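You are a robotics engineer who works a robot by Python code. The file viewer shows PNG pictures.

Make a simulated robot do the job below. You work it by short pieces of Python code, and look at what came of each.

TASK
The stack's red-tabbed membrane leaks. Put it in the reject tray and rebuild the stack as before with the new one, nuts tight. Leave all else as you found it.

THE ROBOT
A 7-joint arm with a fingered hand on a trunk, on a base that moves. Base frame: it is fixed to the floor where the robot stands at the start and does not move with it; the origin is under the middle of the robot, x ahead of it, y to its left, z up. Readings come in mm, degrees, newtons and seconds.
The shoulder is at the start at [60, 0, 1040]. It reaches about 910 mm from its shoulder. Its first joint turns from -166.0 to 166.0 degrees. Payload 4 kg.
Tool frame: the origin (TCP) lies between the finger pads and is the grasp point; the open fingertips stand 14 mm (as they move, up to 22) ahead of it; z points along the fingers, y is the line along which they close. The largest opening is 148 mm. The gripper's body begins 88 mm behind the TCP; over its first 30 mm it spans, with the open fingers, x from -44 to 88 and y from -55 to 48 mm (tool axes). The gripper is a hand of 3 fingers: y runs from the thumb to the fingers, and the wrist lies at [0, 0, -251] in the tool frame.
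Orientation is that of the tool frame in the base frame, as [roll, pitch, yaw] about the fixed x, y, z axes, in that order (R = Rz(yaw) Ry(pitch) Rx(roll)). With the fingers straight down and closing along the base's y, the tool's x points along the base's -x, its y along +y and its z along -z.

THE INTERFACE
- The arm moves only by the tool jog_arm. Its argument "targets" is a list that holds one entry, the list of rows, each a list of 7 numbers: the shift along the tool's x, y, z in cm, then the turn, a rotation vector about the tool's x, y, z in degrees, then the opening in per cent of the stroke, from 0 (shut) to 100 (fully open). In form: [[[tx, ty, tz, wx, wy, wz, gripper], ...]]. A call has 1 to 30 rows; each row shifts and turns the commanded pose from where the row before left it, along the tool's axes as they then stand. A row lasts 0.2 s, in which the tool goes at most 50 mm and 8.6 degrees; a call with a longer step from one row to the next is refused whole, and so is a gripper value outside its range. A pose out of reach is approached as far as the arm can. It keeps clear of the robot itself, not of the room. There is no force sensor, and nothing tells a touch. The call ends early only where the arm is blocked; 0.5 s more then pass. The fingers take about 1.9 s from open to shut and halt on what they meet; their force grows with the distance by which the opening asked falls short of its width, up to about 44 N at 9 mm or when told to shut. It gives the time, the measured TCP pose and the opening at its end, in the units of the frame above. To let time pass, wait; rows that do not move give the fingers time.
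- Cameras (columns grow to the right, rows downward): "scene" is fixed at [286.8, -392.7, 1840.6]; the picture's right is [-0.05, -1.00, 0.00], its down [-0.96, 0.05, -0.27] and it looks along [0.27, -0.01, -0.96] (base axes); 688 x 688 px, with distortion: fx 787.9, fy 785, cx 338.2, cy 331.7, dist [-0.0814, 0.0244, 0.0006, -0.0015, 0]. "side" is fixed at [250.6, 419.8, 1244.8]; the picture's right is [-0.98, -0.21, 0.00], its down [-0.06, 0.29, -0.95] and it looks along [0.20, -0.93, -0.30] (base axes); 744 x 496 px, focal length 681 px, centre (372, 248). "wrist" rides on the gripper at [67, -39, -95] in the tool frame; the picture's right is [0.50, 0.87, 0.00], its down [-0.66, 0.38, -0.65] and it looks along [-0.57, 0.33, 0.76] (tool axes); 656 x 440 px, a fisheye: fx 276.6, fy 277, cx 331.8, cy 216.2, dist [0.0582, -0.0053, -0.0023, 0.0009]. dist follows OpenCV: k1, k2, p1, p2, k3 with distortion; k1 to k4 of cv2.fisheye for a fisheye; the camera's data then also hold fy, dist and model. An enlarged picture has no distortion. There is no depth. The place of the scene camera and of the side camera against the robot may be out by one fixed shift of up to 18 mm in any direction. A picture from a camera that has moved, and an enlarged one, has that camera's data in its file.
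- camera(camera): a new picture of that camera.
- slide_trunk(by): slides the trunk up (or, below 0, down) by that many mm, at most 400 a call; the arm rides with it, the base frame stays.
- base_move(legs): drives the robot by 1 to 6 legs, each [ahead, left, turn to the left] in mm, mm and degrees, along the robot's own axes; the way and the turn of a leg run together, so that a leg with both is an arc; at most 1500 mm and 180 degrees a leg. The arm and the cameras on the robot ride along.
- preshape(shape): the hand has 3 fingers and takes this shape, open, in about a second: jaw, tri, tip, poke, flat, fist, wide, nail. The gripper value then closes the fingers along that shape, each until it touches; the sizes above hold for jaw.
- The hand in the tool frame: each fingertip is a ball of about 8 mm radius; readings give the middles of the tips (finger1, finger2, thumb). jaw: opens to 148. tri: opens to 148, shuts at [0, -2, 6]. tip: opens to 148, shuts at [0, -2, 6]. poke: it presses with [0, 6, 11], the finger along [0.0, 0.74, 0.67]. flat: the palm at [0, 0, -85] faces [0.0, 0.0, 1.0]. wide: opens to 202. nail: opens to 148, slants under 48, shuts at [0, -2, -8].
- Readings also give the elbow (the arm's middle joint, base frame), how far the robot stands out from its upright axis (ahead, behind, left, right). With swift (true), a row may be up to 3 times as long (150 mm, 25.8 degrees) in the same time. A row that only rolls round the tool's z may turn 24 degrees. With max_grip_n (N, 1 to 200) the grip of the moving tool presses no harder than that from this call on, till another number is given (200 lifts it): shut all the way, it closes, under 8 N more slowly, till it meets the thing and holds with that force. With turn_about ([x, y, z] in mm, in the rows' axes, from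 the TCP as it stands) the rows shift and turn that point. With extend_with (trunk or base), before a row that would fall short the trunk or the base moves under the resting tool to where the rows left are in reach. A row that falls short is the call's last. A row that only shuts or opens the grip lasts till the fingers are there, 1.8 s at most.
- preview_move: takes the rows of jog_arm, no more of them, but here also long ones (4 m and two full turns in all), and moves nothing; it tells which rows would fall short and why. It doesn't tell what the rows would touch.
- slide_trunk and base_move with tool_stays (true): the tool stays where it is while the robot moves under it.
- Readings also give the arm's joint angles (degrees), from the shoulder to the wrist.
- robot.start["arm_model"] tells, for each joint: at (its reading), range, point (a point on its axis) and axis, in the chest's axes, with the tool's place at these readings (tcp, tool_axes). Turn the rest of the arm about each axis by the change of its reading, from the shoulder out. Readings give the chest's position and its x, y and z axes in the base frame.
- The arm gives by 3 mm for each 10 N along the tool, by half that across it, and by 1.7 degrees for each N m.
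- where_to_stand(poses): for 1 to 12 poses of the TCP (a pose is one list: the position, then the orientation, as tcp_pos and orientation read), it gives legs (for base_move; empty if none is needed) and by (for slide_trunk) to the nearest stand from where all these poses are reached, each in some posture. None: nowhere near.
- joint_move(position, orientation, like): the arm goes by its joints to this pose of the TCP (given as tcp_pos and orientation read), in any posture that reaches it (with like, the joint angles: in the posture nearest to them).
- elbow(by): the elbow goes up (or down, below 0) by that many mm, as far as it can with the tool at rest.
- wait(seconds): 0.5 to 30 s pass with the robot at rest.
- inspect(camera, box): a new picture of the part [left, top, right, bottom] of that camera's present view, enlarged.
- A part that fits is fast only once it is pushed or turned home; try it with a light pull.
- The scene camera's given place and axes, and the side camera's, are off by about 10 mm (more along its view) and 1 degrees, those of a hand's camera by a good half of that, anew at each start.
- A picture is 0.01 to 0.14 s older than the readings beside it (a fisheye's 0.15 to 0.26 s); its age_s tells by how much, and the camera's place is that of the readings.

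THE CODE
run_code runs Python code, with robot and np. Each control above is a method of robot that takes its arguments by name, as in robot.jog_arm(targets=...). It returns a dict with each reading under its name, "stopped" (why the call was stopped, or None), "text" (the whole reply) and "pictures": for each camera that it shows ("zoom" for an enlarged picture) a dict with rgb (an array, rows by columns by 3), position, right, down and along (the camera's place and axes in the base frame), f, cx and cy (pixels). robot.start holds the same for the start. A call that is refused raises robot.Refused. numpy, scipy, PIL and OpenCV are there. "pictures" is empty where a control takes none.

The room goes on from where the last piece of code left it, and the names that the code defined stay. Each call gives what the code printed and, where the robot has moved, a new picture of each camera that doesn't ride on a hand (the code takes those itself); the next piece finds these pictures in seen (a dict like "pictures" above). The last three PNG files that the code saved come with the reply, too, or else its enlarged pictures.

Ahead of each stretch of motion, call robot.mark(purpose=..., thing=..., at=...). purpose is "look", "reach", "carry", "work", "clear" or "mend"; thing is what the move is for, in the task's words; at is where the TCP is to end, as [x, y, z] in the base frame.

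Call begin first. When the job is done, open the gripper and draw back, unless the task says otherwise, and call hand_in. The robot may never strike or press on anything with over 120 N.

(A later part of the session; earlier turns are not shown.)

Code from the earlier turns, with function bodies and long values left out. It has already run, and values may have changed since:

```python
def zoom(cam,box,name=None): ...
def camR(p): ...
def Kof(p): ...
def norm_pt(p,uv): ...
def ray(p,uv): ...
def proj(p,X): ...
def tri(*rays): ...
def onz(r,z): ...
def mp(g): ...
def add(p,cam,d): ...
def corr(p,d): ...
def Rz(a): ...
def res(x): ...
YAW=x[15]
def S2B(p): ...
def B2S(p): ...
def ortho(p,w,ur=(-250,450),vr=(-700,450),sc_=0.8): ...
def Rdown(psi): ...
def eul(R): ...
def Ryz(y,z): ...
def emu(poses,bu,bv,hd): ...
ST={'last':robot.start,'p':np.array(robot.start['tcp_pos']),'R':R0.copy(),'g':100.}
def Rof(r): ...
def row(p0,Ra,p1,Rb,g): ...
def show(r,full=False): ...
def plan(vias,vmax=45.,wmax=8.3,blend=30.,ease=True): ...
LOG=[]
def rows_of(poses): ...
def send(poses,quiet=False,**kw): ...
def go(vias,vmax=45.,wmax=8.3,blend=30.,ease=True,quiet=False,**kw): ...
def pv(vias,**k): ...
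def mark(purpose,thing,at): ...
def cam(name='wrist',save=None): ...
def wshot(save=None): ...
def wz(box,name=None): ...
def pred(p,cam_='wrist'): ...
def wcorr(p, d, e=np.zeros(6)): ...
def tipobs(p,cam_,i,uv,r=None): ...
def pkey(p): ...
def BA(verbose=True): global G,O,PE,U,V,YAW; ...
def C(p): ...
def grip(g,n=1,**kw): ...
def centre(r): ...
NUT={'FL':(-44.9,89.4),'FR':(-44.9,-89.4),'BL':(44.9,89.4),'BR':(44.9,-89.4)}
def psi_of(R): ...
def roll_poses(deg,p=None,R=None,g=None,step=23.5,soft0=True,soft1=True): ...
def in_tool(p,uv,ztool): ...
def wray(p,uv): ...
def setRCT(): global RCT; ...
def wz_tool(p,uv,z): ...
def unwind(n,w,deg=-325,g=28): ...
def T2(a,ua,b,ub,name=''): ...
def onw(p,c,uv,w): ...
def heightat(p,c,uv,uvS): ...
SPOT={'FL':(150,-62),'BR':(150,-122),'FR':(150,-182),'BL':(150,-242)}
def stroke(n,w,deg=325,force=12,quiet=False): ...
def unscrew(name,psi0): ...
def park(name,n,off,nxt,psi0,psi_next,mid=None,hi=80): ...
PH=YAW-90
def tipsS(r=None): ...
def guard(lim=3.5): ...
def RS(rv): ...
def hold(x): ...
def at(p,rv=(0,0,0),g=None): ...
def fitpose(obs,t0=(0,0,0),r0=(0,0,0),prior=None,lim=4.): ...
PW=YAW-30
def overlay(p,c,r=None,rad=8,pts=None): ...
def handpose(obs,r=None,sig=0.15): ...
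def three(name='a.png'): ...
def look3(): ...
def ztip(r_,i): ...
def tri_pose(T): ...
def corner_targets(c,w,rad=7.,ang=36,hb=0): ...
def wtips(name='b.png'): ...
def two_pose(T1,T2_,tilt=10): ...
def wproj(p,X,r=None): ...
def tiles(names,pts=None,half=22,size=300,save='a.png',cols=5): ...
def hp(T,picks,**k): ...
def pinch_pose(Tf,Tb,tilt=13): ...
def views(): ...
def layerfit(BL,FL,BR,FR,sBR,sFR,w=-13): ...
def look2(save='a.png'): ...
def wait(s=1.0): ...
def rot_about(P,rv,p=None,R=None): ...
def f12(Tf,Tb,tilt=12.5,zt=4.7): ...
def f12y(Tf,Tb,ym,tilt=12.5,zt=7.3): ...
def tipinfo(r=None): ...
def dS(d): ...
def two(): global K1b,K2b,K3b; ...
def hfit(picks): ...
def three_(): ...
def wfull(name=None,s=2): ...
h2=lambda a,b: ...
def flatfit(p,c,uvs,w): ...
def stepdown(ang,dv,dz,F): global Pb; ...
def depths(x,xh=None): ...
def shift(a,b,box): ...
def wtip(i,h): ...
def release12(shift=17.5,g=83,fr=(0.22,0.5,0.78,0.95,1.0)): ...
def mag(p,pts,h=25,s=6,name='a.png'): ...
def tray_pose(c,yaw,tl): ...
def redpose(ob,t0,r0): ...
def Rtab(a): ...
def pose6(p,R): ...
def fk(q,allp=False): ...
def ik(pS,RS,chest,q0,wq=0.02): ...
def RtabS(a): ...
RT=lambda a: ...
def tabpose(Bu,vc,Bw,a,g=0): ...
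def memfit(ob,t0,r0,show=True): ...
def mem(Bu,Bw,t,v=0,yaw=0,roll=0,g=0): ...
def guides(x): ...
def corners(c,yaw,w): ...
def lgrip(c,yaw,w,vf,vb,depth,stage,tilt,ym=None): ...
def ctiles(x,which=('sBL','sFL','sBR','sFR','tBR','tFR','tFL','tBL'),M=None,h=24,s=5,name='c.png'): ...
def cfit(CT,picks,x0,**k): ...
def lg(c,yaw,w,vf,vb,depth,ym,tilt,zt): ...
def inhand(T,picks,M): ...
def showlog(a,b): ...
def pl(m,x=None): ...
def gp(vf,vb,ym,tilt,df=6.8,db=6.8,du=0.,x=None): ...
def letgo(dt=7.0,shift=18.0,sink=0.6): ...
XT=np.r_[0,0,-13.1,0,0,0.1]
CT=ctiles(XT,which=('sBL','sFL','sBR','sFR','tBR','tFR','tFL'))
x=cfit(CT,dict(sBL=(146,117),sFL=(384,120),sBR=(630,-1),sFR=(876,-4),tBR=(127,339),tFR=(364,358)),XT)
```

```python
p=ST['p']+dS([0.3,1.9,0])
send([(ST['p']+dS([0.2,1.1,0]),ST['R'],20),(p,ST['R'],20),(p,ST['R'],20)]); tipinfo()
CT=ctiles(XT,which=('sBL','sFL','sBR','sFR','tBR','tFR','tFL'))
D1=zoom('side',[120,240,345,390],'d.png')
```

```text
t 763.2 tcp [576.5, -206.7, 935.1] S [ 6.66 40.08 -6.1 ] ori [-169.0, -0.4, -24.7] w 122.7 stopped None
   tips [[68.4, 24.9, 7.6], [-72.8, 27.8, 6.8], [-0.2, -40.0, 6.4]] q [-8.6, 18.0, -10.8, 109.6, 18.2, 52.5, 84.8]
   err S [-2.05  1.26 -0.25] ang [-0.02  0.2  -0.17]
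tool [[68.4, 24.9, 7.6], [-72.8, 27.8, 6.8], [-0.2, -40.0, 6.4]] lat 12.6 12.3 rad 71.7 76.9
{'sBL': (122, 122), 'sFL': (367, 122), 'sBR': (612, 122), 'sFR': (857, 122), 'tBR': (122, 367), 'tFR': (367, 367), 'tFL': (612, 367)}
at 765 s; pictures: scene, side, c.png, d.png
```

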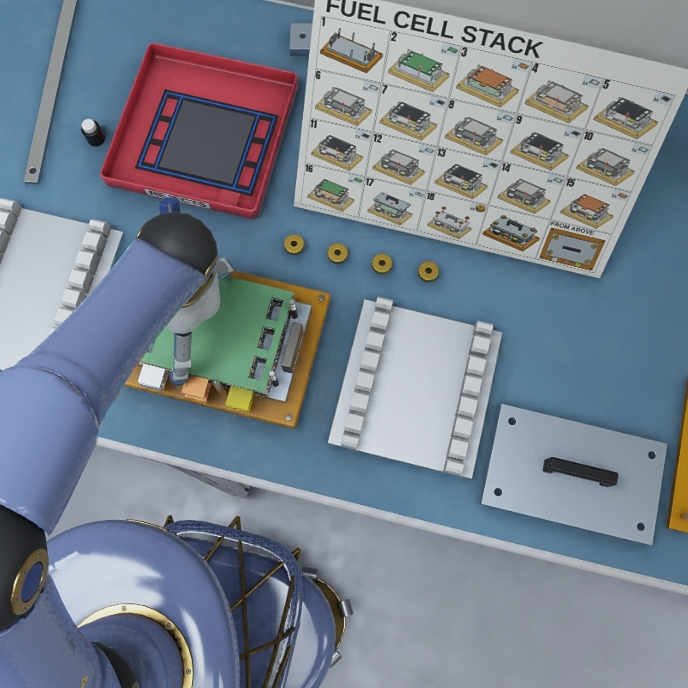

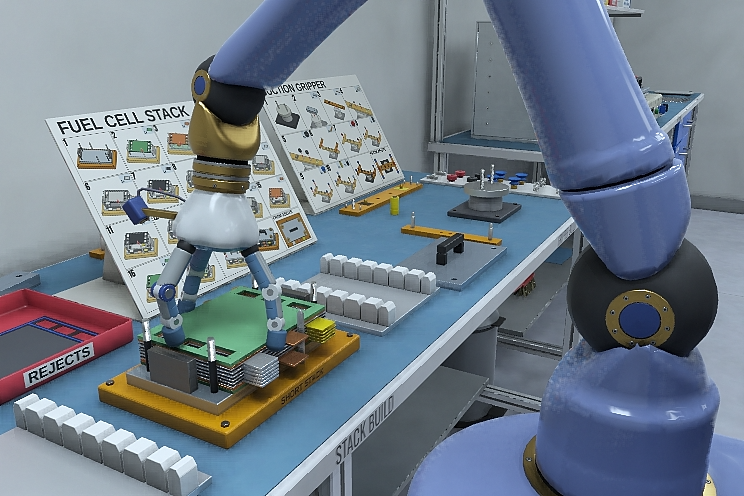

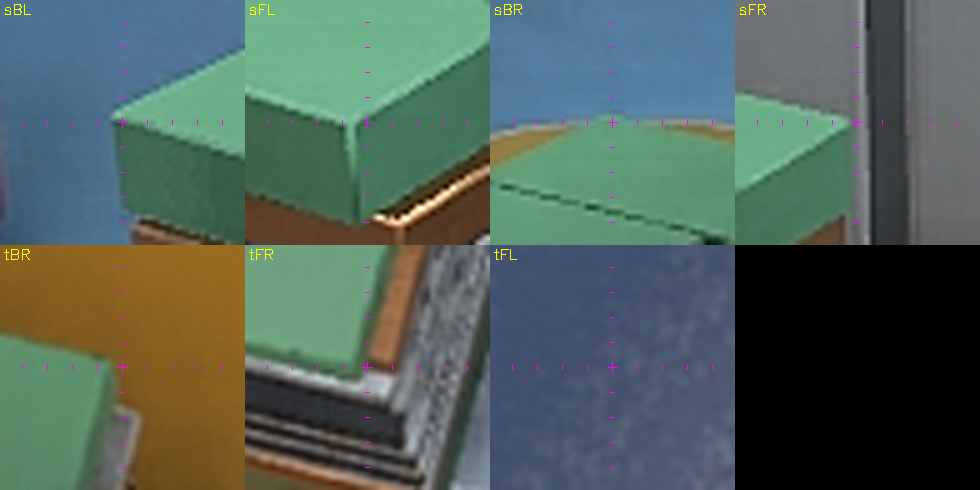

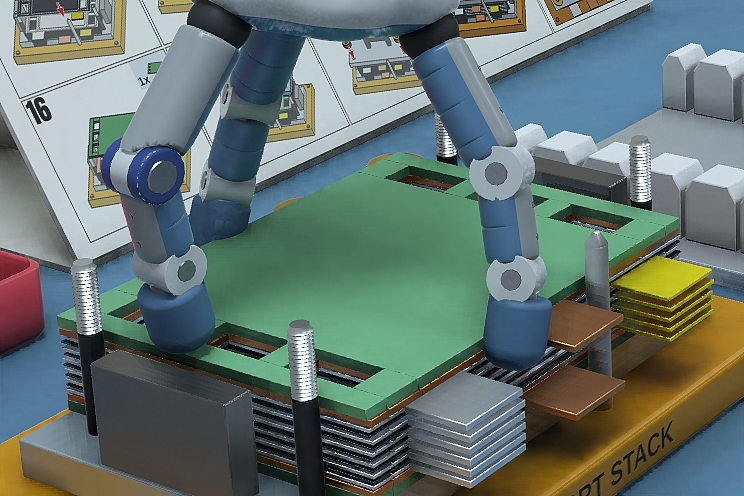

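```python
x=cfit(CT,dict(sBL=(111,116),sFL=(351,124),sBR=(608,115),sFR=(850,121),tBR=(110,359),tFR=(355,366)),XT); guides(x)
def showlog2(a,b):
    for i,(p,R,g,r) in enumerate(LOG):
        if i<a or i>=b: continue
        print(i,'p',B2S(p).round(1),'e',(B2S(r['tcp_pos'])-B2S(p)).round(1),'ori',np.round(r['orientation'],1),'g%.0f'%g,r['shape'],np.round(r['fingertips'],1).tolist(),'j7',r['joint angles'][6])
showlog2(76,104)
TP2=zoom('scene',[470,385,680,560],'s.png')
D2=zoom('side',[370,205,520,305],'d.png')
print(PH,PW,NUT,SPOT)
```

```text
pose [  0.07   0.44 -12.8   -0.03  -0.14   0.02] rms px 0.3304392547739631
BL gap 0.34 w -12.7 | BR gap 1.26 w -12.7 | FL gap 0.37 w -13.0 | FR gap 1.23 w -12.9 | pinB gap 0.84 w -12.7 | pinF gap 0.98 w -12.9 | 
76 p [ -63.  -464.4  -42. ] e [ 0.3 -0.5 -0.9] ori [-173.    -1.6   72.7] g3 jaw [[3.9, 2.9, -0.3], [-4.9, 2.6, 0.5], [0.6, -6.4, 1.5]] j7 -54.6
77 p [ -63.6 -472.9  -61.5] e [-0.7 -1.1  1.2] ori [-175.4    0.4   72.8] g3 jaw [[3.9, 2.9, -0.3], [-4.9, 2.6, 0.5], [-0.2, -7.5, 0.6]] j7 -55.4
78 p [ -58.1 -474.   -49.6] e [-0.4 -0.3  1.4] ori [-175.4    0.4   72.8] g35 jaw [[30.0, 17.1, 6.2], [-29.6, 17.4, 6.5], [0.0, -33.4, 6.0]] j7 -54.9
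79 p [-26.    0.   45.8] e [-0.5 -1.8 -0. ] ori [179.8   0.  132.8] g35 jaw [[28.6, 16.8, 6.3], [-29.6, 17.4, 6.5], [0.0, -33.4, 6.0]] j7 -57.2
80 p [-24.2   0.8   2.3] e [-1.5 -0.5 -0.1] ori [179.8   0.  132.8] g95 wide [[90.1, 51.5, -8.3], [-89.6, 52.5, -8.2], [0.2, -103.8, -10.6]] j7 -56.0
81 p [-24.2   0.8   2.3] e [-1.4 -0.5 -0.3] ori [179.8   0.  132.8] g88 wide [[83.0, 48.2, -2.5], [-83.1, 48.0, -2.6], [0.1, -96.0, -2.7]] j7 -56.0
82 p [-23.1   1.2 -13.3] e [ 0.1  0.2 -1.6] ori [179.8   0.  132.8] g94 wide [[89.5, 52.1, -8.0], [-89.1, 51.2, -7.9], [0.7, -103.0, -9.3]] j7 -55.2
83 p [-23.1   1.2 -13.3] e [-2.4  0.5  2.9] ori [179.4   0.7 132.6] g88 wide [[73.1, 39.2, 2.9], [-77.6, 45.1, -1.2], [0.0, -85.9, 1.1]] j7 -55.1
84 p [-23.1   1.2 -13.3] e [-2.2 -0.2 -0.7] ori [-179.9    0.1  132.9] g94 wide [[89.0, 51.4, -6.6], [-88.7, 50.2, -7.9], [0.2, -103.3, -9.0]] j7 -54.9
85 p [-22.9   0.7 -14.6] e [ 0.2 -0.6 -0.7] ori [-179.8    0.1  132.9] g94 wide [[89.0, 51.4, -6.6], [-88.7, 50.2, -7.9], [0.2, -103.3, -9.0]] j7 -55.0
86 p [-22.9   0.7 -14.6] e [ 0.3 -0.5 -0.2] ori [-179.9    0.1  132.9] g86 wide [[81.0, 46.3, -2.9], [-83.0, 48.1, -3.0], [-0.6, -94.5, -2.3]] j7 -55.0
87 p [-22.9   0.7  -7.6] e [-0.7 -0.4 -0.1] ori [-179.9    0.1  132.9] g86 wide [[78.3, 44.9, 0.2], [-79.8, 45.8, -0.6], [0.3, -91.1, -1.2]] j7 -55.4
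88 p [-22.9   0.7  -7.6] e [-0.8 -0.4 -0.5] ori [-179.7   -0.1  132.8] g100 wide [[94.1, 54.7, -11.6], [-94.7, 54.8, -11.7], [-0.4, -108.6, -14.3]] j7 -55.3
89 p [-14.6   0.6 -18. ] e [-0.4 -0.8 -2. ] ori [177.6   3.3 132.7] g100 wide [[94.1, 54.7, -11.6], [-94.7, 54.8, -11.7], [-0.4, -108.6, -14.3]] j7 -55.7
90 p [-14.6   0.6 -18. ] e [-1.9 -0.5 -1.5] ori [177.6   3.2 132.7] g77 wide [[88.8, 50.7, -6.7], [-80.6, 45.9, -0.8], [0.2, -103.1, -8.0]] j7 -55.7
91 p [-14.6   0.6 -11. ] e [-3.1  0.8 -2.2] ori [177.5   3.5 132.4] g77 wide [[85.8, 50.2, -6.6], [-75.9, 43.4, 0.8], [-0.8, -98.4, -4.9]] j7 -55.6
92 p [-14.6   0.6 -15. ] e [-3.5  0.4  1.3] ori [177.2   3.8 132.5] g77 wide [[86.2, 49.5, -5.2], [-75.9, 43.5, 1.1], [-0.8, -98.4, -4.9]] j7 -55.7
93 p [-14.6   0.6 -15. ] e [ 1.6 -0.4 -0.7] ori [177.6   3.3 132.7] g100 wide [[95.2, 55.0, -12.1], [-95.9, 54.5, -12.0], [0.0, -109.3, -13.1]] j7 -55.7
94 p [-11.1   0.4 -17.6] e [-0.9 -0.5 -2.5] ori [177.6   3.3 132.7] g100 wide [[95.2, 55.0, -12.1], [-95.9, 54.5, -12.0], [-1.3, -108.9, -13.9]] j7 -55.6
95 p [-11.1   0.4 -17.6] e [-0.8 -0.3 -0.6] ori [177.6   3.2 132.7] g72 wide [[90.1, 52.9, -8.3], [-73.5, 42.0, 3.1], [0.2, -104.2, -10.4]] j7 -55.7
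96 p [-11.1   0.4  -9.6] e [ 0.3 -0.9 -0.6] ori [177.9   3.  132.8] g72 wide [[85.2, 49.0, -4.7], [-71.8, 41.8, 4.9], [0.0, -97.5, -4.9]] j7 -55.9
97 p [-11.1   0.4 -15.6] e [ 0.2 -1.2  6.3] ori [178.5   2.5 132.8] g72 wide [[81.6, 46.6, -2.6], [-70.5, 41.3, 5.4], [0.4, -95.7, -3.1]] j7 -55.3
98 p [-11.1   0.4 -15.6] e [-1.7  0.1 -0.8] ori [177.7   3.3 132.7] g100 wide [[96.2, 55.0, -12.2], [-96.2, 55.4, -11.6], [-0.3, -109.0, -13.7]] j7 -55.7
99 p [-12.3 -35.7   9.7] e [-0.1 -0.9 -2. ] ori [-169.8    0.3  144.9] g88 wide [[85.1, 49.0, -3.5], [-84.4, 48.7, -3.8], [0.5, -96.3, -3.8]] j7 -60.6
100 p [-12.6 -35.9  -3.6] e [ 1.3  0.  -0.4] ori [-169.8    0.3  144.9] g85 wide [[81.7, 46.9, -1.5], [-81.1, 47.0, -2.0], [-0.2, -94.0, -1.2]] j7 -59.8
101 p [-12.6 -35.9  -3.6] e [ 0.9  0.3 -0.1] ori [-170.1   -0.1  145.1] g70 wide [[73.6, 40.9, 4.5], [-75.7, 41.5, 3.5], [0.3, -81.1, 5.4]] j7 -60.5
102 p [-12.6 -34.4   4.4] e [-0.3  0.6 -3.1] ori [-170.     0.   145.1] g70 wide [[72.1, 38.0, 4.8], [-74.7, 41.1, 3.8], [-0.6, -77.0, 6.2]] j7 -60.4
103 p [-12.6 -31.9   7.4] e [ 0.1 -0.3 -1.7] ori [-170.     0.1  145.1] g70 wide [[70.9, 36.9, 5.1], [-76.1, 39.9, 3.8], [-0.6, -77.0, 6.2]] j7 -60.2
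-107.14239886025388 -47.14239886025388 {'FL': (-44.9, 89.4), 'FR': (-44.9, -89.4), 'BL': (44.9, 89.4), 'BR': (44.9, -89.4)} {'FL': (150, -62), 'BR': (150, -122), 'FR': (150, -182), 'BL': (150, -242)}
at 768 s; pictures: s.png, d.png
```

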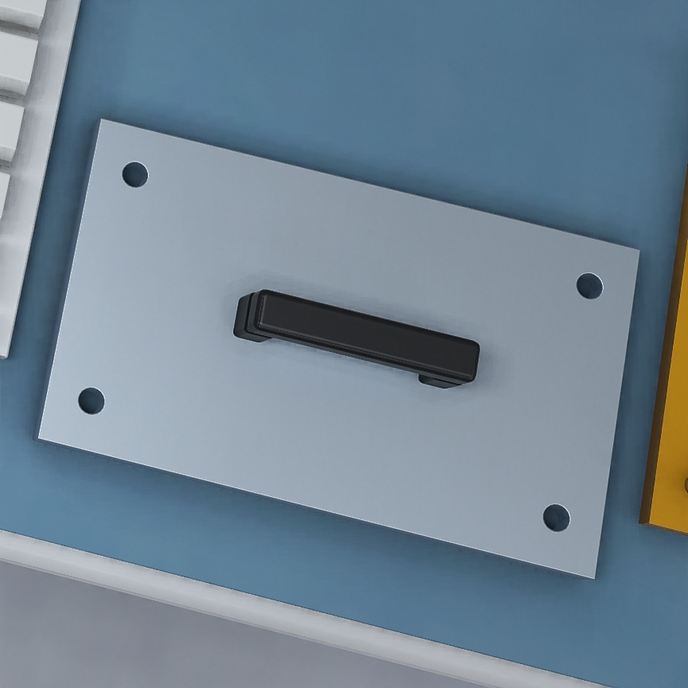

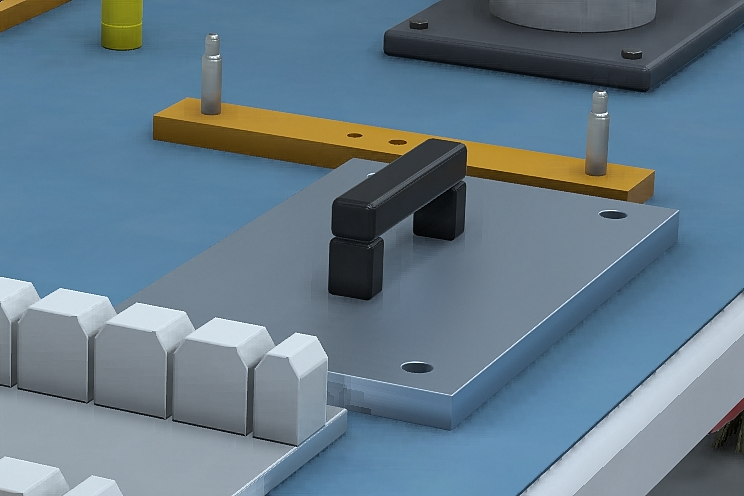

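```python
showlog2(60,79)
HOLE={'BL':(44.9,89.4,0),'BR':(44.9,-89.4,0),'FR':(-44.9,-89.4,0),'FL':(-44.9,89.4,0)}
TC={'BL':(63.4,106.25,0),'BR':(63.4,-106.25,0),'FR':(-63.4,-106.25,0),'FL':(-63.4,106.25,0)}
obs=[(TP2,'scene',HOLE[k],np.array(uv,float)) for k,uv in dict(BL=(135,174),BR=(589.5,285.5),FR=(556.5,517.5),FL=(91.5,400.5)).items()]
obs+=[(D2,'side',HOLE[k],np.array(uv,float)) for k,uv in dict(FR=(612.5,214.5),FL=(417.5,367.5)).items()]
obs+=[(D2,'side',TC[k],np.array(uv,float)) for k,uv in dict(FR=(679,209),FL=(452,396),BR=(352,158)).items()]
XTP=fitpose(obs,t0=(-62,-472,-68.9),lim=8)
for k,uv in dict(BL=(135,174),BR=(589.5,285.5),FR=(556.5,517.5),FL=(91.5,400.5)).items(): print(k,onw(TP2,'scene',uv,-68.9))
for k,uv in dict(BL=(101,119),BR=(640,250),FR=(594,578),FL=(39,438)).items(): print(k,onw(TP2,'scene',uv,-68.9))
print(ST['last']['joint angles'],ST['last']["joints allow a turn about the tool's z of"])
```

```text
60 p [45.6 89.1 23.1] e [ 1.4  1.9 -0. ] ori [ 180.    -0.2 -117.8] g0 jaw [[16.0, 9.8, 6.6], [-13.8, 7.2, 4.8], [-0.6, -18.3, 5.6]] j7 -143.8
61 p [45.8 88.  28.3] e [ 1.1  2.3 -1.5] ori [-179.9    0.  -117.8] g0 jaw [[16.0, 10.6, 6.2], [-14.4, 7.9, 6.3], [-0.3, -17.2, 4.9]] j7 -144.2
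62 p [ 150.  -242.   -62.7] e [-0.1 -1.2 -0.6] ori [179.7   0.2  13.3] g0 jaw [[15.8, 12.3, 6.5], [-14.4, 7.9, 6.3], [-0.2, -15.8, 4.5]] j7 32.3
63 p [ 150.  -242.   -62.7] e [0.1 0.3 0.6] ori [179.7   0.2  13.3] g28 jaw [[25.4, 13.8, 5.1], [-25.2, 14.5, 6.3], [0.0, -28.7, 6.2]] j7 32.3
64 p [-4.5 -0.  56.8] e [-0.1 -0.   0.7] ori [-179.8   -0.1   72.8] g35 jaw [[28.4, 16.9, 5.9], [-28.5, 17.3, 6.4], [0.2, -32.6, 5.7]] j7 0.9
65 p [-4.5 -0.  27.8] e [ 2.   0.7 18.6] ori [177.9   0.1  72.8] g35 jaw [[30.0, 14.7, 3.0], [-30.2, 14.9, 2.9], [0.2, -32.6, 5.7]] j7 1.2
66 p [-4.5 -0.  27.8] e [ 1.3 -0.9 16.6] ori [178.2   0.1  72.8] g0 jaw [[30.0, 14.7, 3.0], [-30.2, 14.9, 2.9], [-0.4, -1.8, 4.1]] j7 1.1
67 p [ 4.5  0.  50.8] e [-0.6  0.8  0.9] ori [179.9   0.2  72.8] g35 jaw [[29.7, 16.6, 6.3], [-28.8, 18.3, 6.7], [-0.2, -34.0, 6.6]] j7 1.3
68 p [ 4.5  0.  27.8] e [-0.6 -1.  -0.8] ori [-180.     0.2   72.8] g35 jaw [[29.7, 16.6, 6.3], [-28.8, 18.3, 6.7], [-0.2, -34.0, 6.6]] j7 1.1
69 p [ 4.5  0.  27.8] e [ 0.1 -0.2 -0.7] ori [179.9   0.2  72.7] g0 jaw [[15.4, 12.1, 6.4], [-22.8, 13.4, 5.7], [-0.7, -17.5, 6.4]] j7 1.2
70 p [ 4.5  0.  42.8] e [-1.2 -0.4 -4.1] ori [-180.     0.1   72.8] g0 jaw [[0.7, 7.8, 3.7], [-10.3, 9.0, 0.9], [0.0, -16.5, 6.4]] j7 1.1
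71 p [ 4.5  0.  37.8] e [ 0.6 -1.3 -1.8] ori [179.9   0.1  72.7] g35 jaw [[30.7, 16.7, 5.8], [-28.9, 16.8, 5.8], [0.5, -34.2, 6.2]] j7 1.1
72 p [ 4.5  0.  18.3] e [0.  0.5 0.2] ori [180.    0.1  72.7] g35 jaw [[28.9, 17.2, 6.4], [-28.9, 16.8, 5.8], [0.5, -34.2, 6.2]] j7 1.2
73 p [ 4.5  0.  18.3] e [-0.9 -0.3 -4.8] ori [-179.9    0.2   72.8] g3 jaw [[3.9, 2.9, -0.3], [-4.9, 2.6, 0.5], [-0.4, -8.2, 2.5]] j7 1.2
74 p [ 4.5  0.  25.8] e [-1.3 -0.7 -5.7] ori [-179.8    0.2   72.8] g3 jaw [[3.9, 2.9, -0.3], [-4.9, 2.6, 0.5], [-0.4, -8.2, 2.5]] j7 1.2
75 p [ 4.7  0.5 50.8] e [-0.9 -0.5  0.7] ori [-177.4    0.1   72.8] g3 jaw [[3.9, 2.9, -0.3], [-4.9, 2.6, 0.5], [0.6, -6.4, 1.5]] j7 1.0
76 p [ -63.  -464.4  -42. ] e [ 0.3 -0.5 -0.9] ori [-173.    -1.6   72.7] g3 jaw [[3.9, 2.9, -0.3], [-4.9, 2.6, 0.5], [0.6, -6.4, 1.5]] j7 -54.6
77 p [ -63.6 -472.9  -61.5] e [-0.7 -1.1  1.2] ori [-175.4    0.4   72.8] g3 jaw [[3.9, 2.9, -0.3], [-4.9, 2.6, 0.5], [-0.2, -7.5, 0.6]] j7 -55.4
78 p [ -58.1 -474.   -49.6] e [-0.4 -0.3  1.4] ori [-175.4    0.4   72.8] g35 jaw [[30.0, 17.1, 6.2], [-29.6, 17.4, 6.5], [0.0, -33.4, 6.0]] j7 -54.9
pose [ -59.89 -473.43  -68.84   -0.1     0.04    0.15] rms px 0.41460521095749164
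BL [ -15.15 -384.08  -68.9 ]
BR [ -14.83 -562.67  -68.9 ]
FR [-104.58 -562.81  -68.9 ]
FL [-104.9  -384.28  -68.9 ]
BL [   3.02 -367.01  -68.9 ]
BR [   3.61 -579.76  -68.9 ]
FR [-123.04 -579.61  -68.9 ]
FL [-123.57 -367.59  -68.9 ]
[-8.6, 18.0, -10.8, 109.6, 18.2, 52.5, 84.8] [120.0, -320.0]
at 768 s; pictures: none, as the robot has not moved
```

```python
ps=letgo(dt=6.0,shift=18.0,sink=0.0)
p0=ps[-1][0]
mark('clear','green insulator',p0+[0,0,48])
send(ps+[ps[-1]]+[(p0+np.array([0,0,h]),ps[-1][1],82) for h in (8,24,40,48)]); print(tipsS())
RH=Rdown(YAW-90+0.1)
pg=S2B(XTP[:3]+[4.5+3,-2,17.5])
mark('reach','top plate',pg)
r=robot.preshape(shape='jaw'); ST['g']=100; ST['last']=r
go([(S2B([0,0,62]),None,90),(S2B([-48,-440,30]),RH,38),(pg+[0,0,38],RH,35)],vmax=42,wmax=8.3,blend=45,max_grip_n=40)
PT={k:XTP[:3]+Rz(0.1)@np.array(v) for k,v in HOLE.items()}
T=tiles(['BL','BR','FL','FR'],pts=PT)
wfull('w.png'); D1=zoom('side',[120,240,345,390],'d.png')
```

```text
t 770.7 tcp [582.7, -191.0, 990.1] S [ 7.95 56.91 48.9 ] ori [-163.1, -0.6, -24.6] w 165.6 stopped None
   tips [[79.2, 46.1, 1.8], [-79.1, 45.3, 0.5], [-0.9, -90.4, -0.3]] q [-6.7, 13.9, -9.6, 105.9, 22.3, 60.2, 83.8]
   err S [-2.8   1.62  1.75] ang [-0.15  0.01 -0.07]
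[[ 80.98   3.39  34.6 ]
 [-75.94  24.32  34.42]
 [ 18.   142.74  75.45]]
t 775.5 tcp [368.5, -678.0, 928.3] S [ -53.19 -471.59  -12.9 ] ori [179.9, -0.1, 73.0] w 51.5 stopped None
   tips [[29.9, 17.0, 6.2], [-29.4, 16.8, 6.4], [-0.6, -33.4, 5.7]] q [47.9, 47.8, -8.5, 59.8, 6.7, 72.8, -55.7]
   err S [-0.8   3.83  0.43] ang [ 0.1  -0.1   0.04]
BL [143. 162.]
BR [451. 151.]
FR [754. 149.]
at 775 s; pictures: scene, side, a.png, w.png, d.png
```

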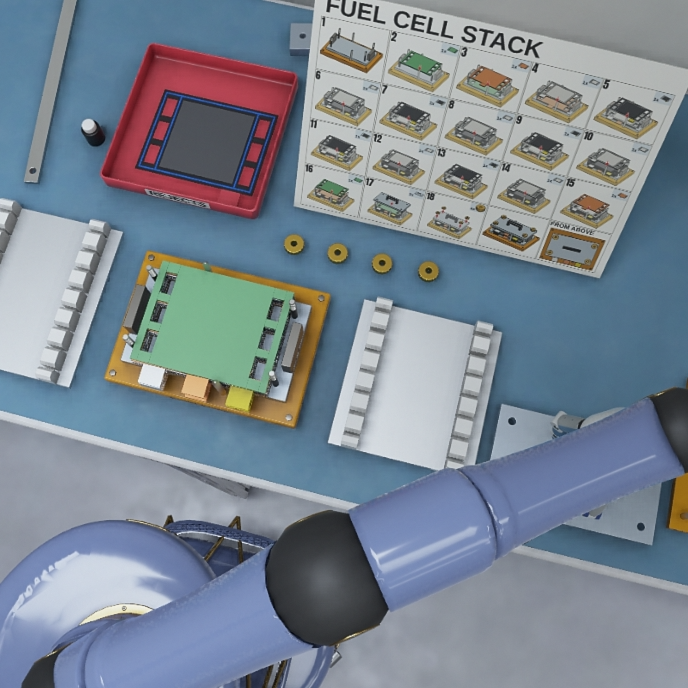

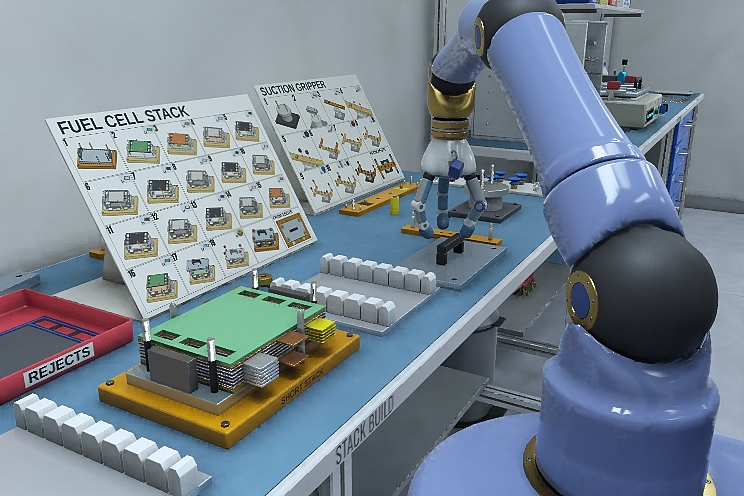

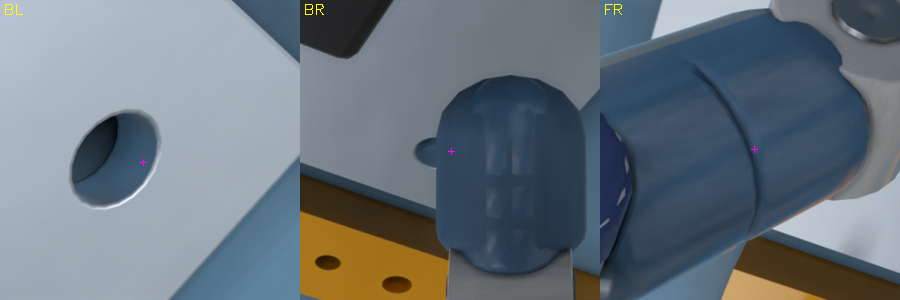

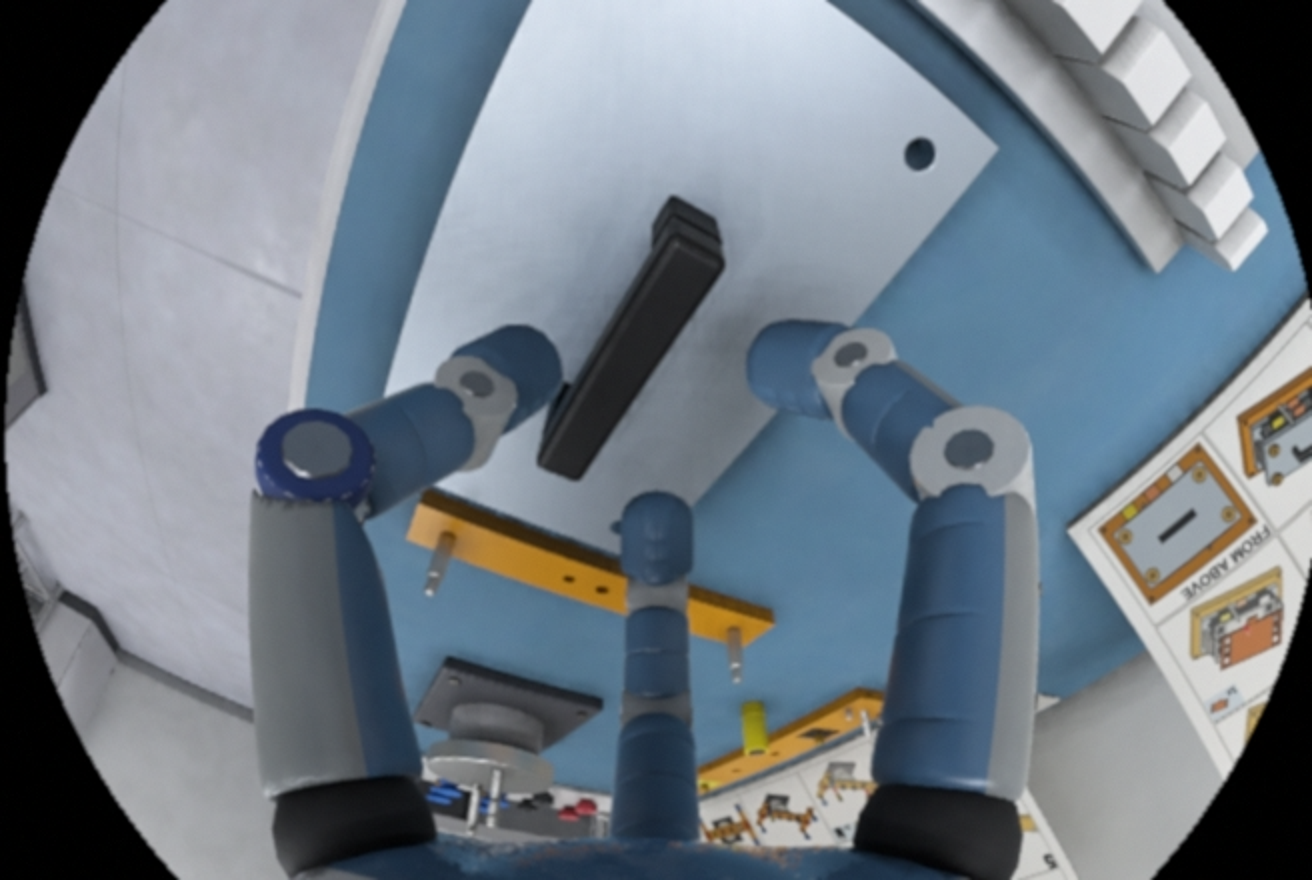

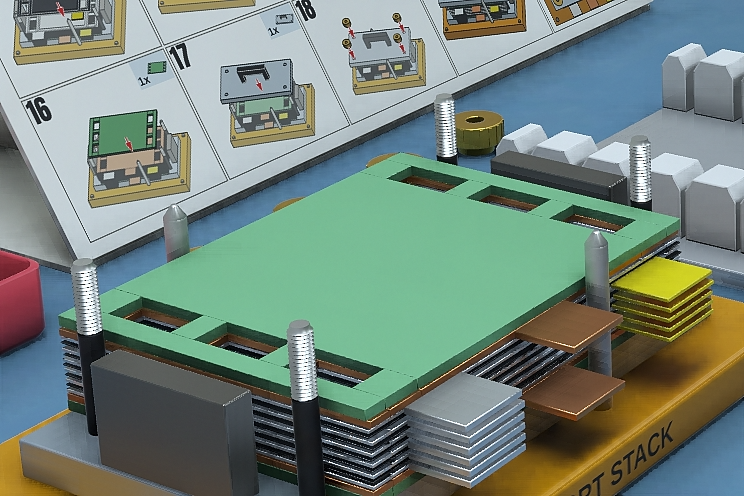

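```python
PT.update({'cBL':XTP[:3]+[63.4,106.25,0],'hR':XTP[:3]+[0,-42,33.5],'hL':XTP[:3]+[0,42,33.5]})
T=tiles(['BL','cBL','hR','hL'],pts=PT,half=26)
```

```text
BL [140. 165.]
cBL [433. 165.]
hR [755. 152.]
hL [1047.  156.]
at 775 s; pictures: a.png
```

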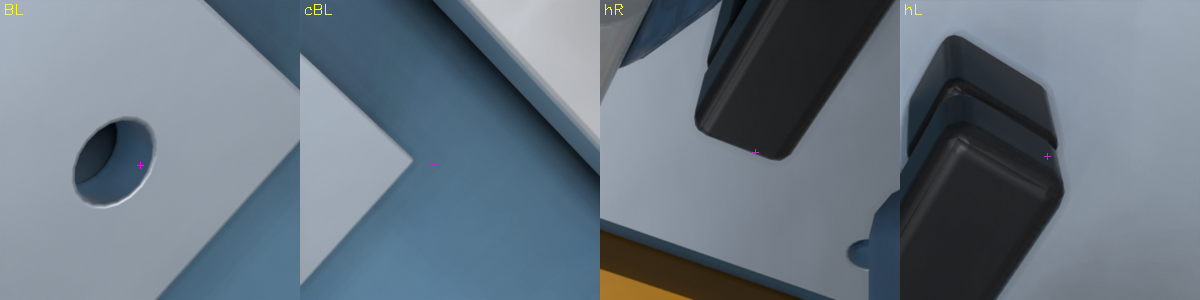

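```python
xh=hfit(dict(BL=(114,162),cBL=(414,160),hR=(738,148),hL=(1008,158)))
```

```text
hand S [ -50.26 -469.66  -12.52] rot [-0.26  0.08 -0.29] minus cmd [2.13 5.77 0.81] res px [-0.74 -0.2  -2.17  1.35 -4.33  2.28  5.4  -2.41]
[[ -33.18 -439.82  -18.8 ]
 [ -33.53 -499.12  -18.83]
 [ -83.66 -470.2   -18.23]]
at 775 s; pictures: none, as the robot has not moved
```

```python
BT=np.array([2.1,5.3,0.8]); RH=Rdown(YAW-90+0.1+0.29)
pg=S2B(XTP[:3]+[4.5,0,17.5]-BT)
mark('reach','top plate',pg)
go([(pg+[0,0,27],RH,35),(pg,RH,35)],vmax=12,wmax=2,blend=4)
grip(3,max_grip_n=40); tipinfo()
mark('carry','top plate',S2B([4,0,12]))
pa,Ra=rot_about(B2S(pg)+[0,0,8],(0,2.5,0))
print(np.round(eul(Ra),1))
go([(pg+[0,0,7],RH,3),(pa+[0,0,32],Ra,3)],vmax=7,wmax=0.8,blend=2); tipinfo()
D2=zoom('side',[370,195,520,295],'d.png'); TP3=zoom('scene',[470,385,680,560],'s.png'); wfull('w.png')
```

```text
t 777.0 tcp [362.0, -680.8, 889.9] S [ -58.58 -476.19  -51.3 ] ori [179.9, 0.0, 73.0] w 51.7 stopped None
   tips [[29.9, 17.0, 6.2], [-29.4, 16.8, 6.4], [-0.6, -33.4, 5.7]] q [48.5, 49.6, -8.3, 63.0, 6.9, 67.7, -56.6]
   err S [-1.08  2.54  0.83] ang [ 0.   -0.1  -0.25]
t 778.5 tcp [361.9, -681.2, 887.4] S [ -58.55 -476.6   -53.8 ] ori [179.9, -0.1, 73.0] w 15.4 stopped None
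   tips [[5.4, 3.9, -0.6], [-5.5, 2.7, 0.7], [0.4, -6.7, 0.9]] q [48.5, 49.8, -8.3, 63.2, 7.0, 67.4, -56.6]
   err S [-1.06  2.13 -1.67] ang [ 0.1  -0.1  -0.25]
tool [[5.4, 3.9, -0.6], [-5.5, 2.7, 0.7], [0.4, -6.7, 0.9]] lat -0.7 0.4 rad 6.6 6.1
[-177.5   -0.    73.2]
t 780.2 tcp [360.7, -680.5, 922.5] S [ -59.91 -476.28  -18.7 ] ori [-177.7, -0.1, 73.4] w 15.4 stopped None
   tips [[5.4, 3.9, -0.6], [-5.5, 2.7, 0.7], [0.4, -6.7, 0.9]] q [47.7, 49.2, -9.1, 58.2, 5.3, 74.3, -55.7]
   err S [-2.06  2.45  1.43] ang [ 0.08 -0.2   0.15]
tool [[5.4, 3.9, -0.6], [-5.5, 2.7, 0.7], [0.4, -6.7, 0.9]] lat -0.7 0.4 rad 6.6 6.1
at 780 s; pictures: scene, side, d.png, s.png, w.png
```

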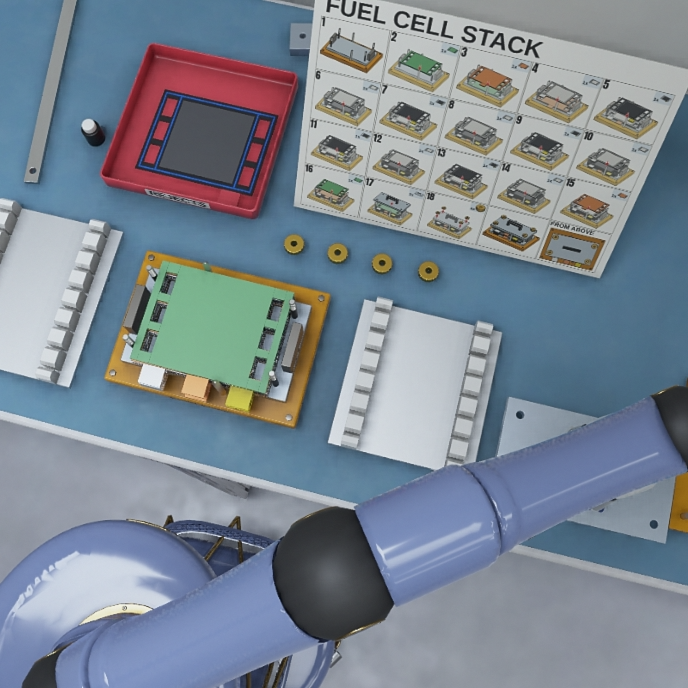

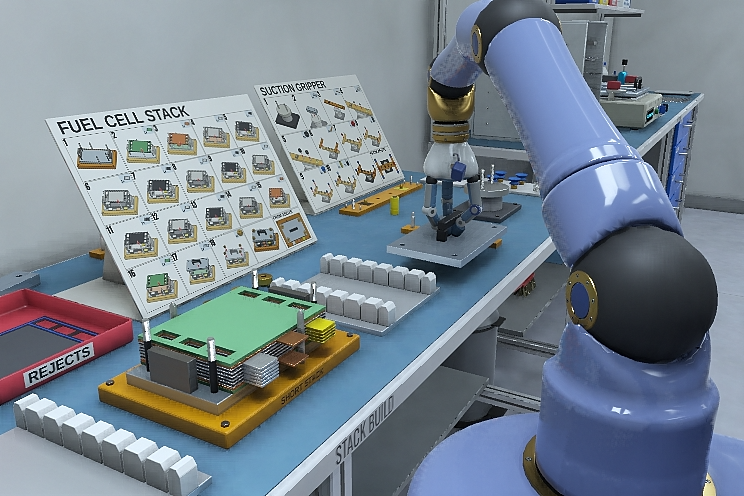

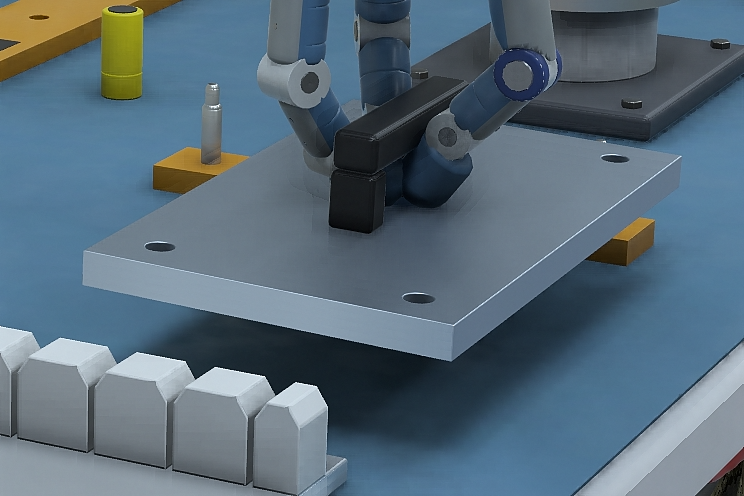

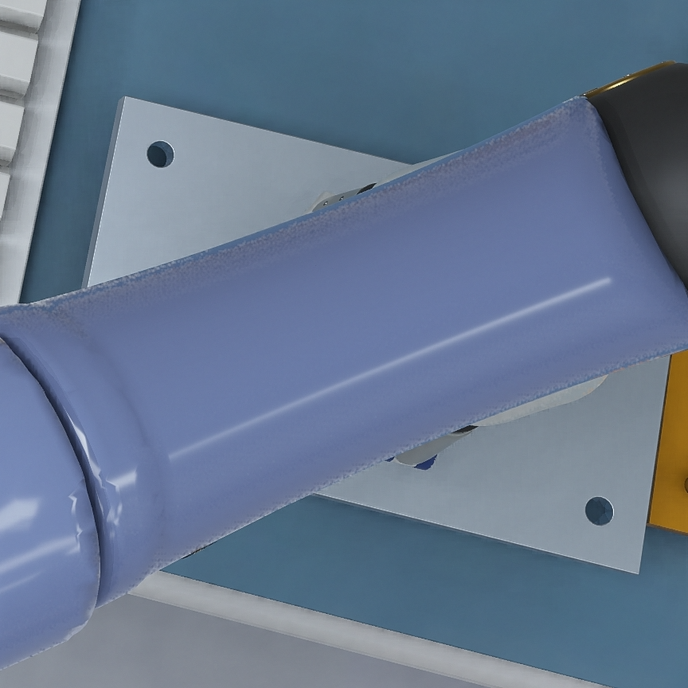

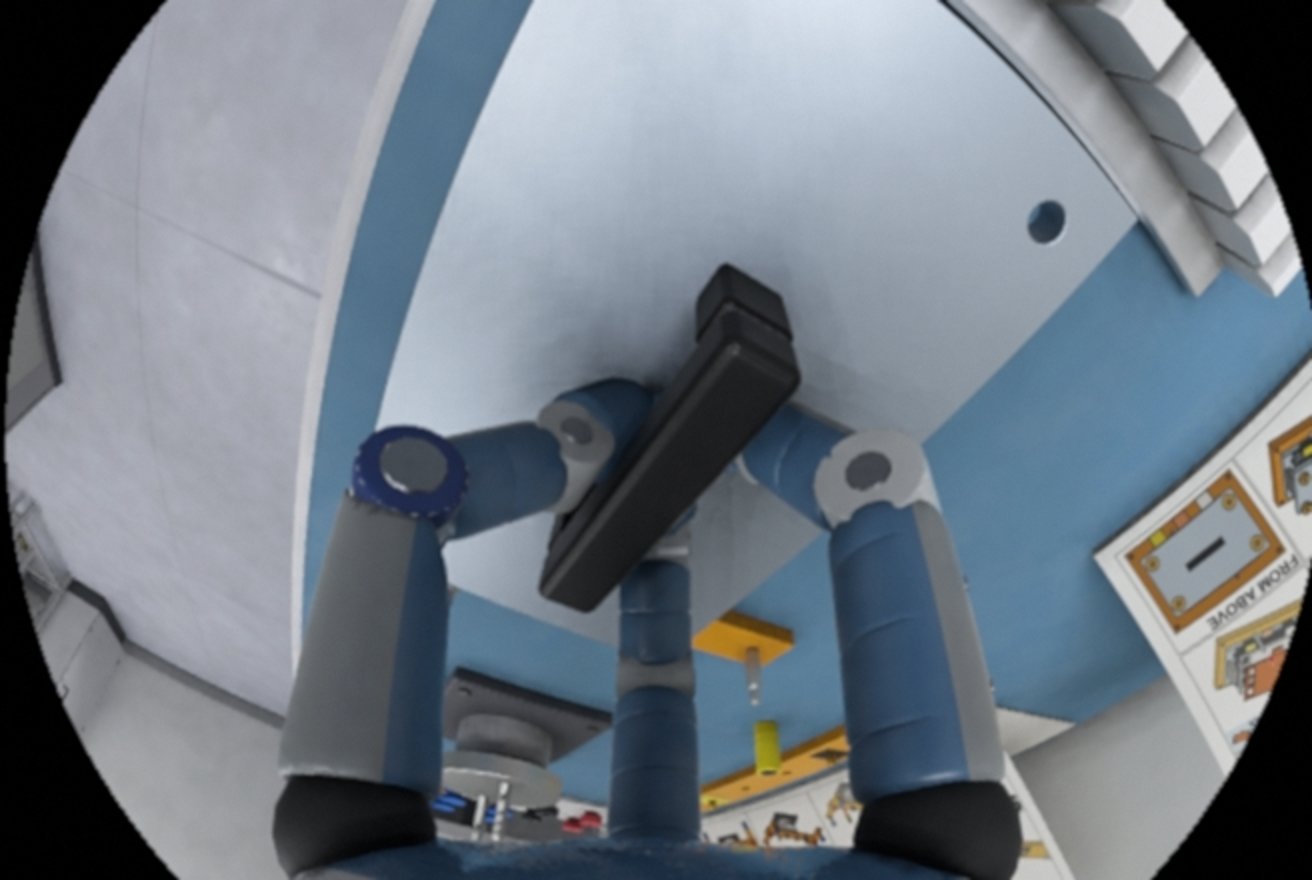

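```python
obs=[(TP3,'scene',HOLE[k],np.array(uv,float)) for k,uv in dict(BL=(160,154),FR=(599.5,511)).items()]
obs+=[(TP3,'scene',TC[k],np.array(uv,float)) for k,uv in dict(BL=(125,96),FR=(638,573)).items()]
obs+=[(D2,'side',HOLE[k],np.array(uv,float)) for k,uv in dict(FR=(615,158.5),FL=(418.5,298),BL=(159.5,246.5)).items()]
obs+=[(D2,'side',TC[k],np.array(uv,float)) for k,uv in dict(FR=(682,156),FL=(454,325),BL=(83,250)).items()]
x=fitpose(obs,t0=(-60,-472,-30),lim=8)
```

```text
pose [ -58.36 -473.87  -28.75   -0.     -1.63    0.22] rms px 0.4105137344580939
at 780 s; pictures: none, as the robot has not moved
```

```python
hold(x)
tgt=at((4.3,3.3,29.5),(0,0,0),3)
mark('carry','top plate',tgt[0])
vias=[at((-55,-465,8),(0,-0.5,0.1),3),at((-18,-260,42),(0,0,0),3),at((4.3,-10,42),(0,0,0),3),tgt]
ps=plan(vias,vmax=32,wmax=1.5,blend=50); print(len(ps))
send(ps); tipinfo()
XT=np.r_[0,0,29,0,0,0]; CT=ctiles(XT,M=TC,h=36,s=3)
D1=zoom('side',[110,230,350,390],'d.png'); S1=zoom('scene',[110,230,320,430],'s.png')
```

```text
18
t 784.3 tcp [562.3, -243.1, 982.7] S [ 3.82  1.11 41.5 ] ori [-175.9, 0.2, 73.2] w 15.3 stopped None
   tips [[4.1, 2.6, 0.3], [-5.5, 2.7, 0.7], [0.4, -6.7, 0.9]] q [0.6, 17.4, 1.7, 100.3, -0.7, 66.4, 1.0]
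   err S [-1.23  2.67  3.4 ] ang [-0.23 -0.03  0.17]
tool [[4.1, 2.6, 0.3], [-5.5, 2.7, 0.7], [0.4, -6.7, 0.9]] lat -0.2 0.4 rad 4.9 6.1
{'sBL': (109, 109), 'sFL': (328, 109), 'sBR': (547, 109), 'sFR': (766, 109), 'tBR': (109, 328), 'tFR': (328, 328), 'tFL': (547, 328), 'tBL': (766, 328)}
at 784 s; pictures: scene, side, c.png, d.png, s.png
```

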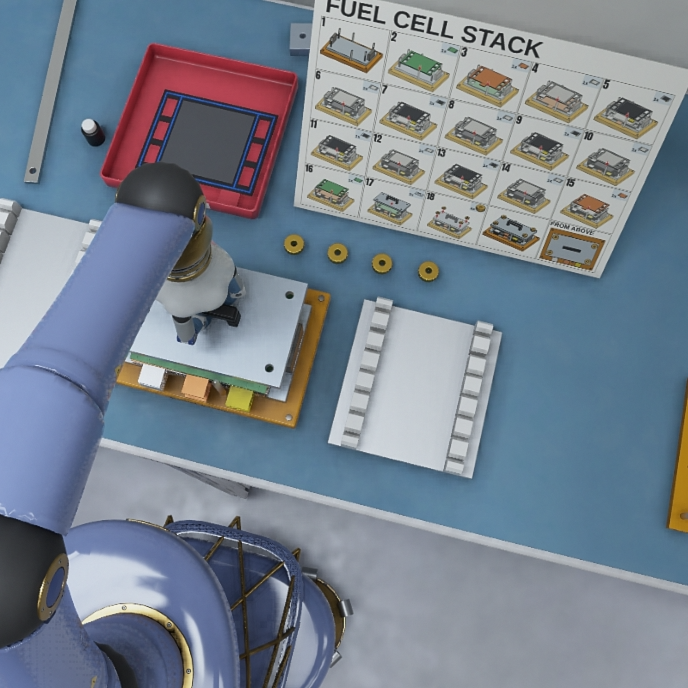

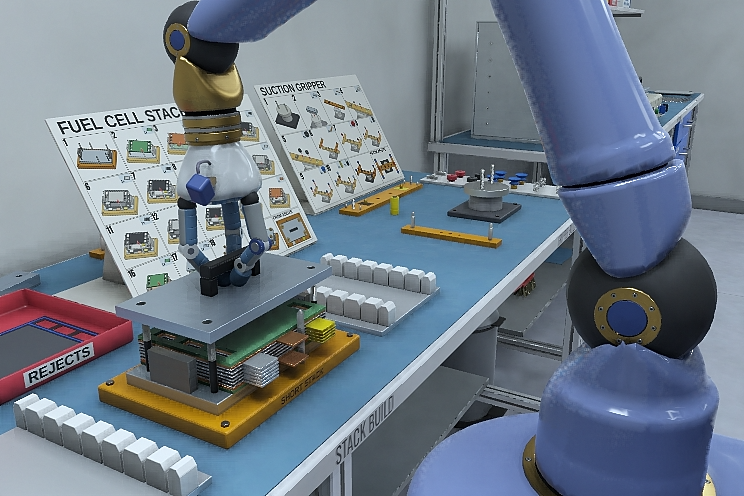

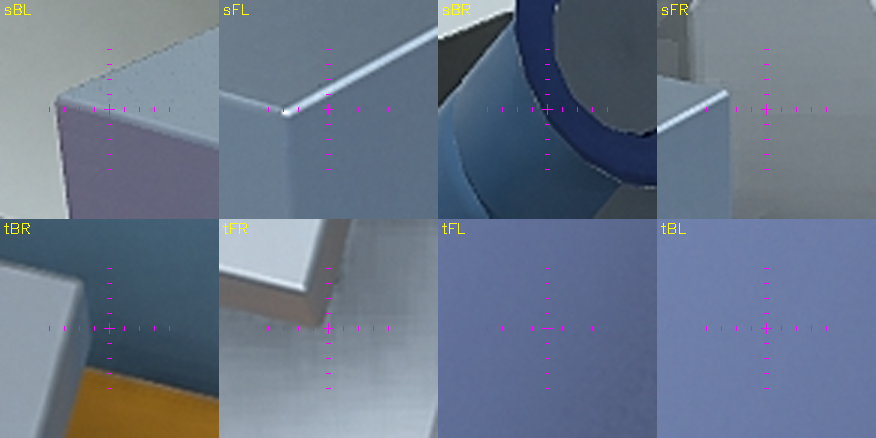

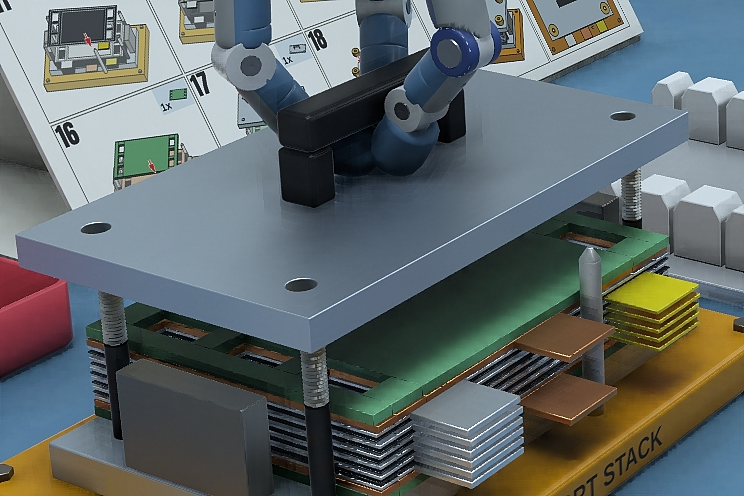

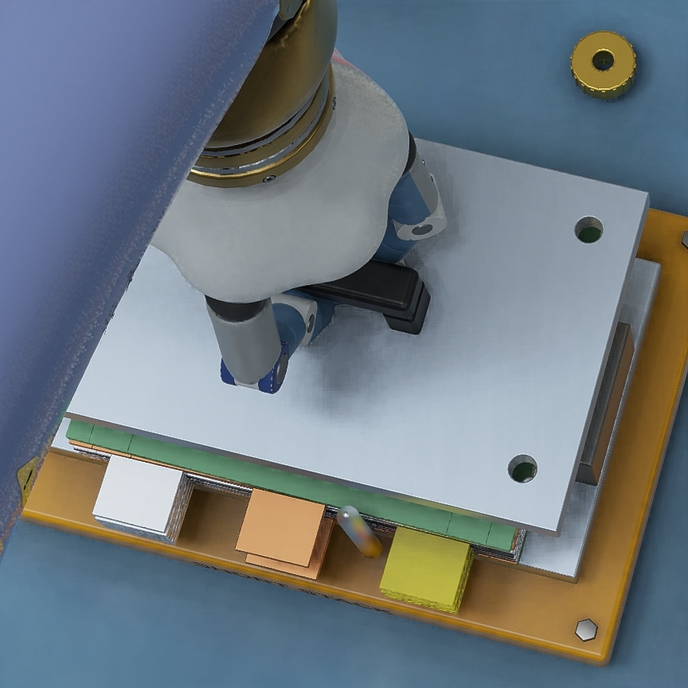

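```python
def cobs(CT,picks): return [(CT[n][0],CT[n][1],CT[n][2],CT[n][3]+(np.array(uv,float)-CT[n][4])/CT[n][5]) for n,uv in picks.items()]
obs=cobs(CT,dict(sBL=(55,101),sFL=(286,114),sFR=(729,92),tBR=(82,282),tFR=(307,291)))
x=fitpose(obs,t0=(0,0,29))
obs2=[(S1,'scene',HOLE[k],np.array(uv,float)) for k,uv in dict(BR=(589,229.5),FR=(523,468.5)).items()]+[(D1,'side',HOLE[k],np.array(uv,float)) for k,uv in dict(BL=(96,228),FL=(301,285),FR=(622.5,116)).items()]
x2=fitpose(obs2,t0=(0,0,29))
x=fitpose(obs+obs2,t0=(0,0,29))
```

```text
pose [ 1.58  2.   30.17 -0.3  -0.37  0.18] rms px 0.6049185125467484
pose [ 1.43  2.07 30.44 -0.27 -0.42  0.25] rms px 0.3227577858156494
pose [ 1.55  2.01 30.23 -0.3  -0.38  0.19] rms px 0.5475802768247987
at 784 s; pictures: none, as the robot has not moved
```

```python
hold(x)
mark('carry','top plate',at((0,0,0))[0])
go([at((0,0,28),(0,0,0),3),at((0,0,25.3),(0,0,0),3)],vmax=2.5,wmax=0.4,blend=1); tipinfo()
XT=np.r_[0,0,25.3,0,0,0]; CT=ctiles(XT,which=('sBL','sFL','sFR','tBR','tFR','tFL'),M=TC)
```

```text
t 785.4 tcp [559.5, -244.3, 974.6] S [ 1.49 -0.87 33.4 ] ori [-175.8, -0.3, 72.8] w 15.5 stopped None
   tips [[4.3, 4.9, -0.4], [-5.5, 2.7, 0.7], [0.4, -6.7, 0.9]] q [1.0, 17.7, 1.5, 101.1, -0.1, 65.4, 0.7]
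   err S [-2.05  2.76  0.27] ang [-0.03 -0.31 -0.04]
tool [[4.3, 4.9, -0.4], [-5.5, 2.7, 0.7], [0.4, -6.7, 0.9]] lat -2.1 0.4 rad 6.2 6.1
{'sBL': (122, 122), 'sFL': (367, 122), 'sFR': (612, 122), 'tBR': (857, 122), 'tFR': (122, 367), 'tFL': (367, 367)}
at 785 s; pictures: scene, side, c.png
```

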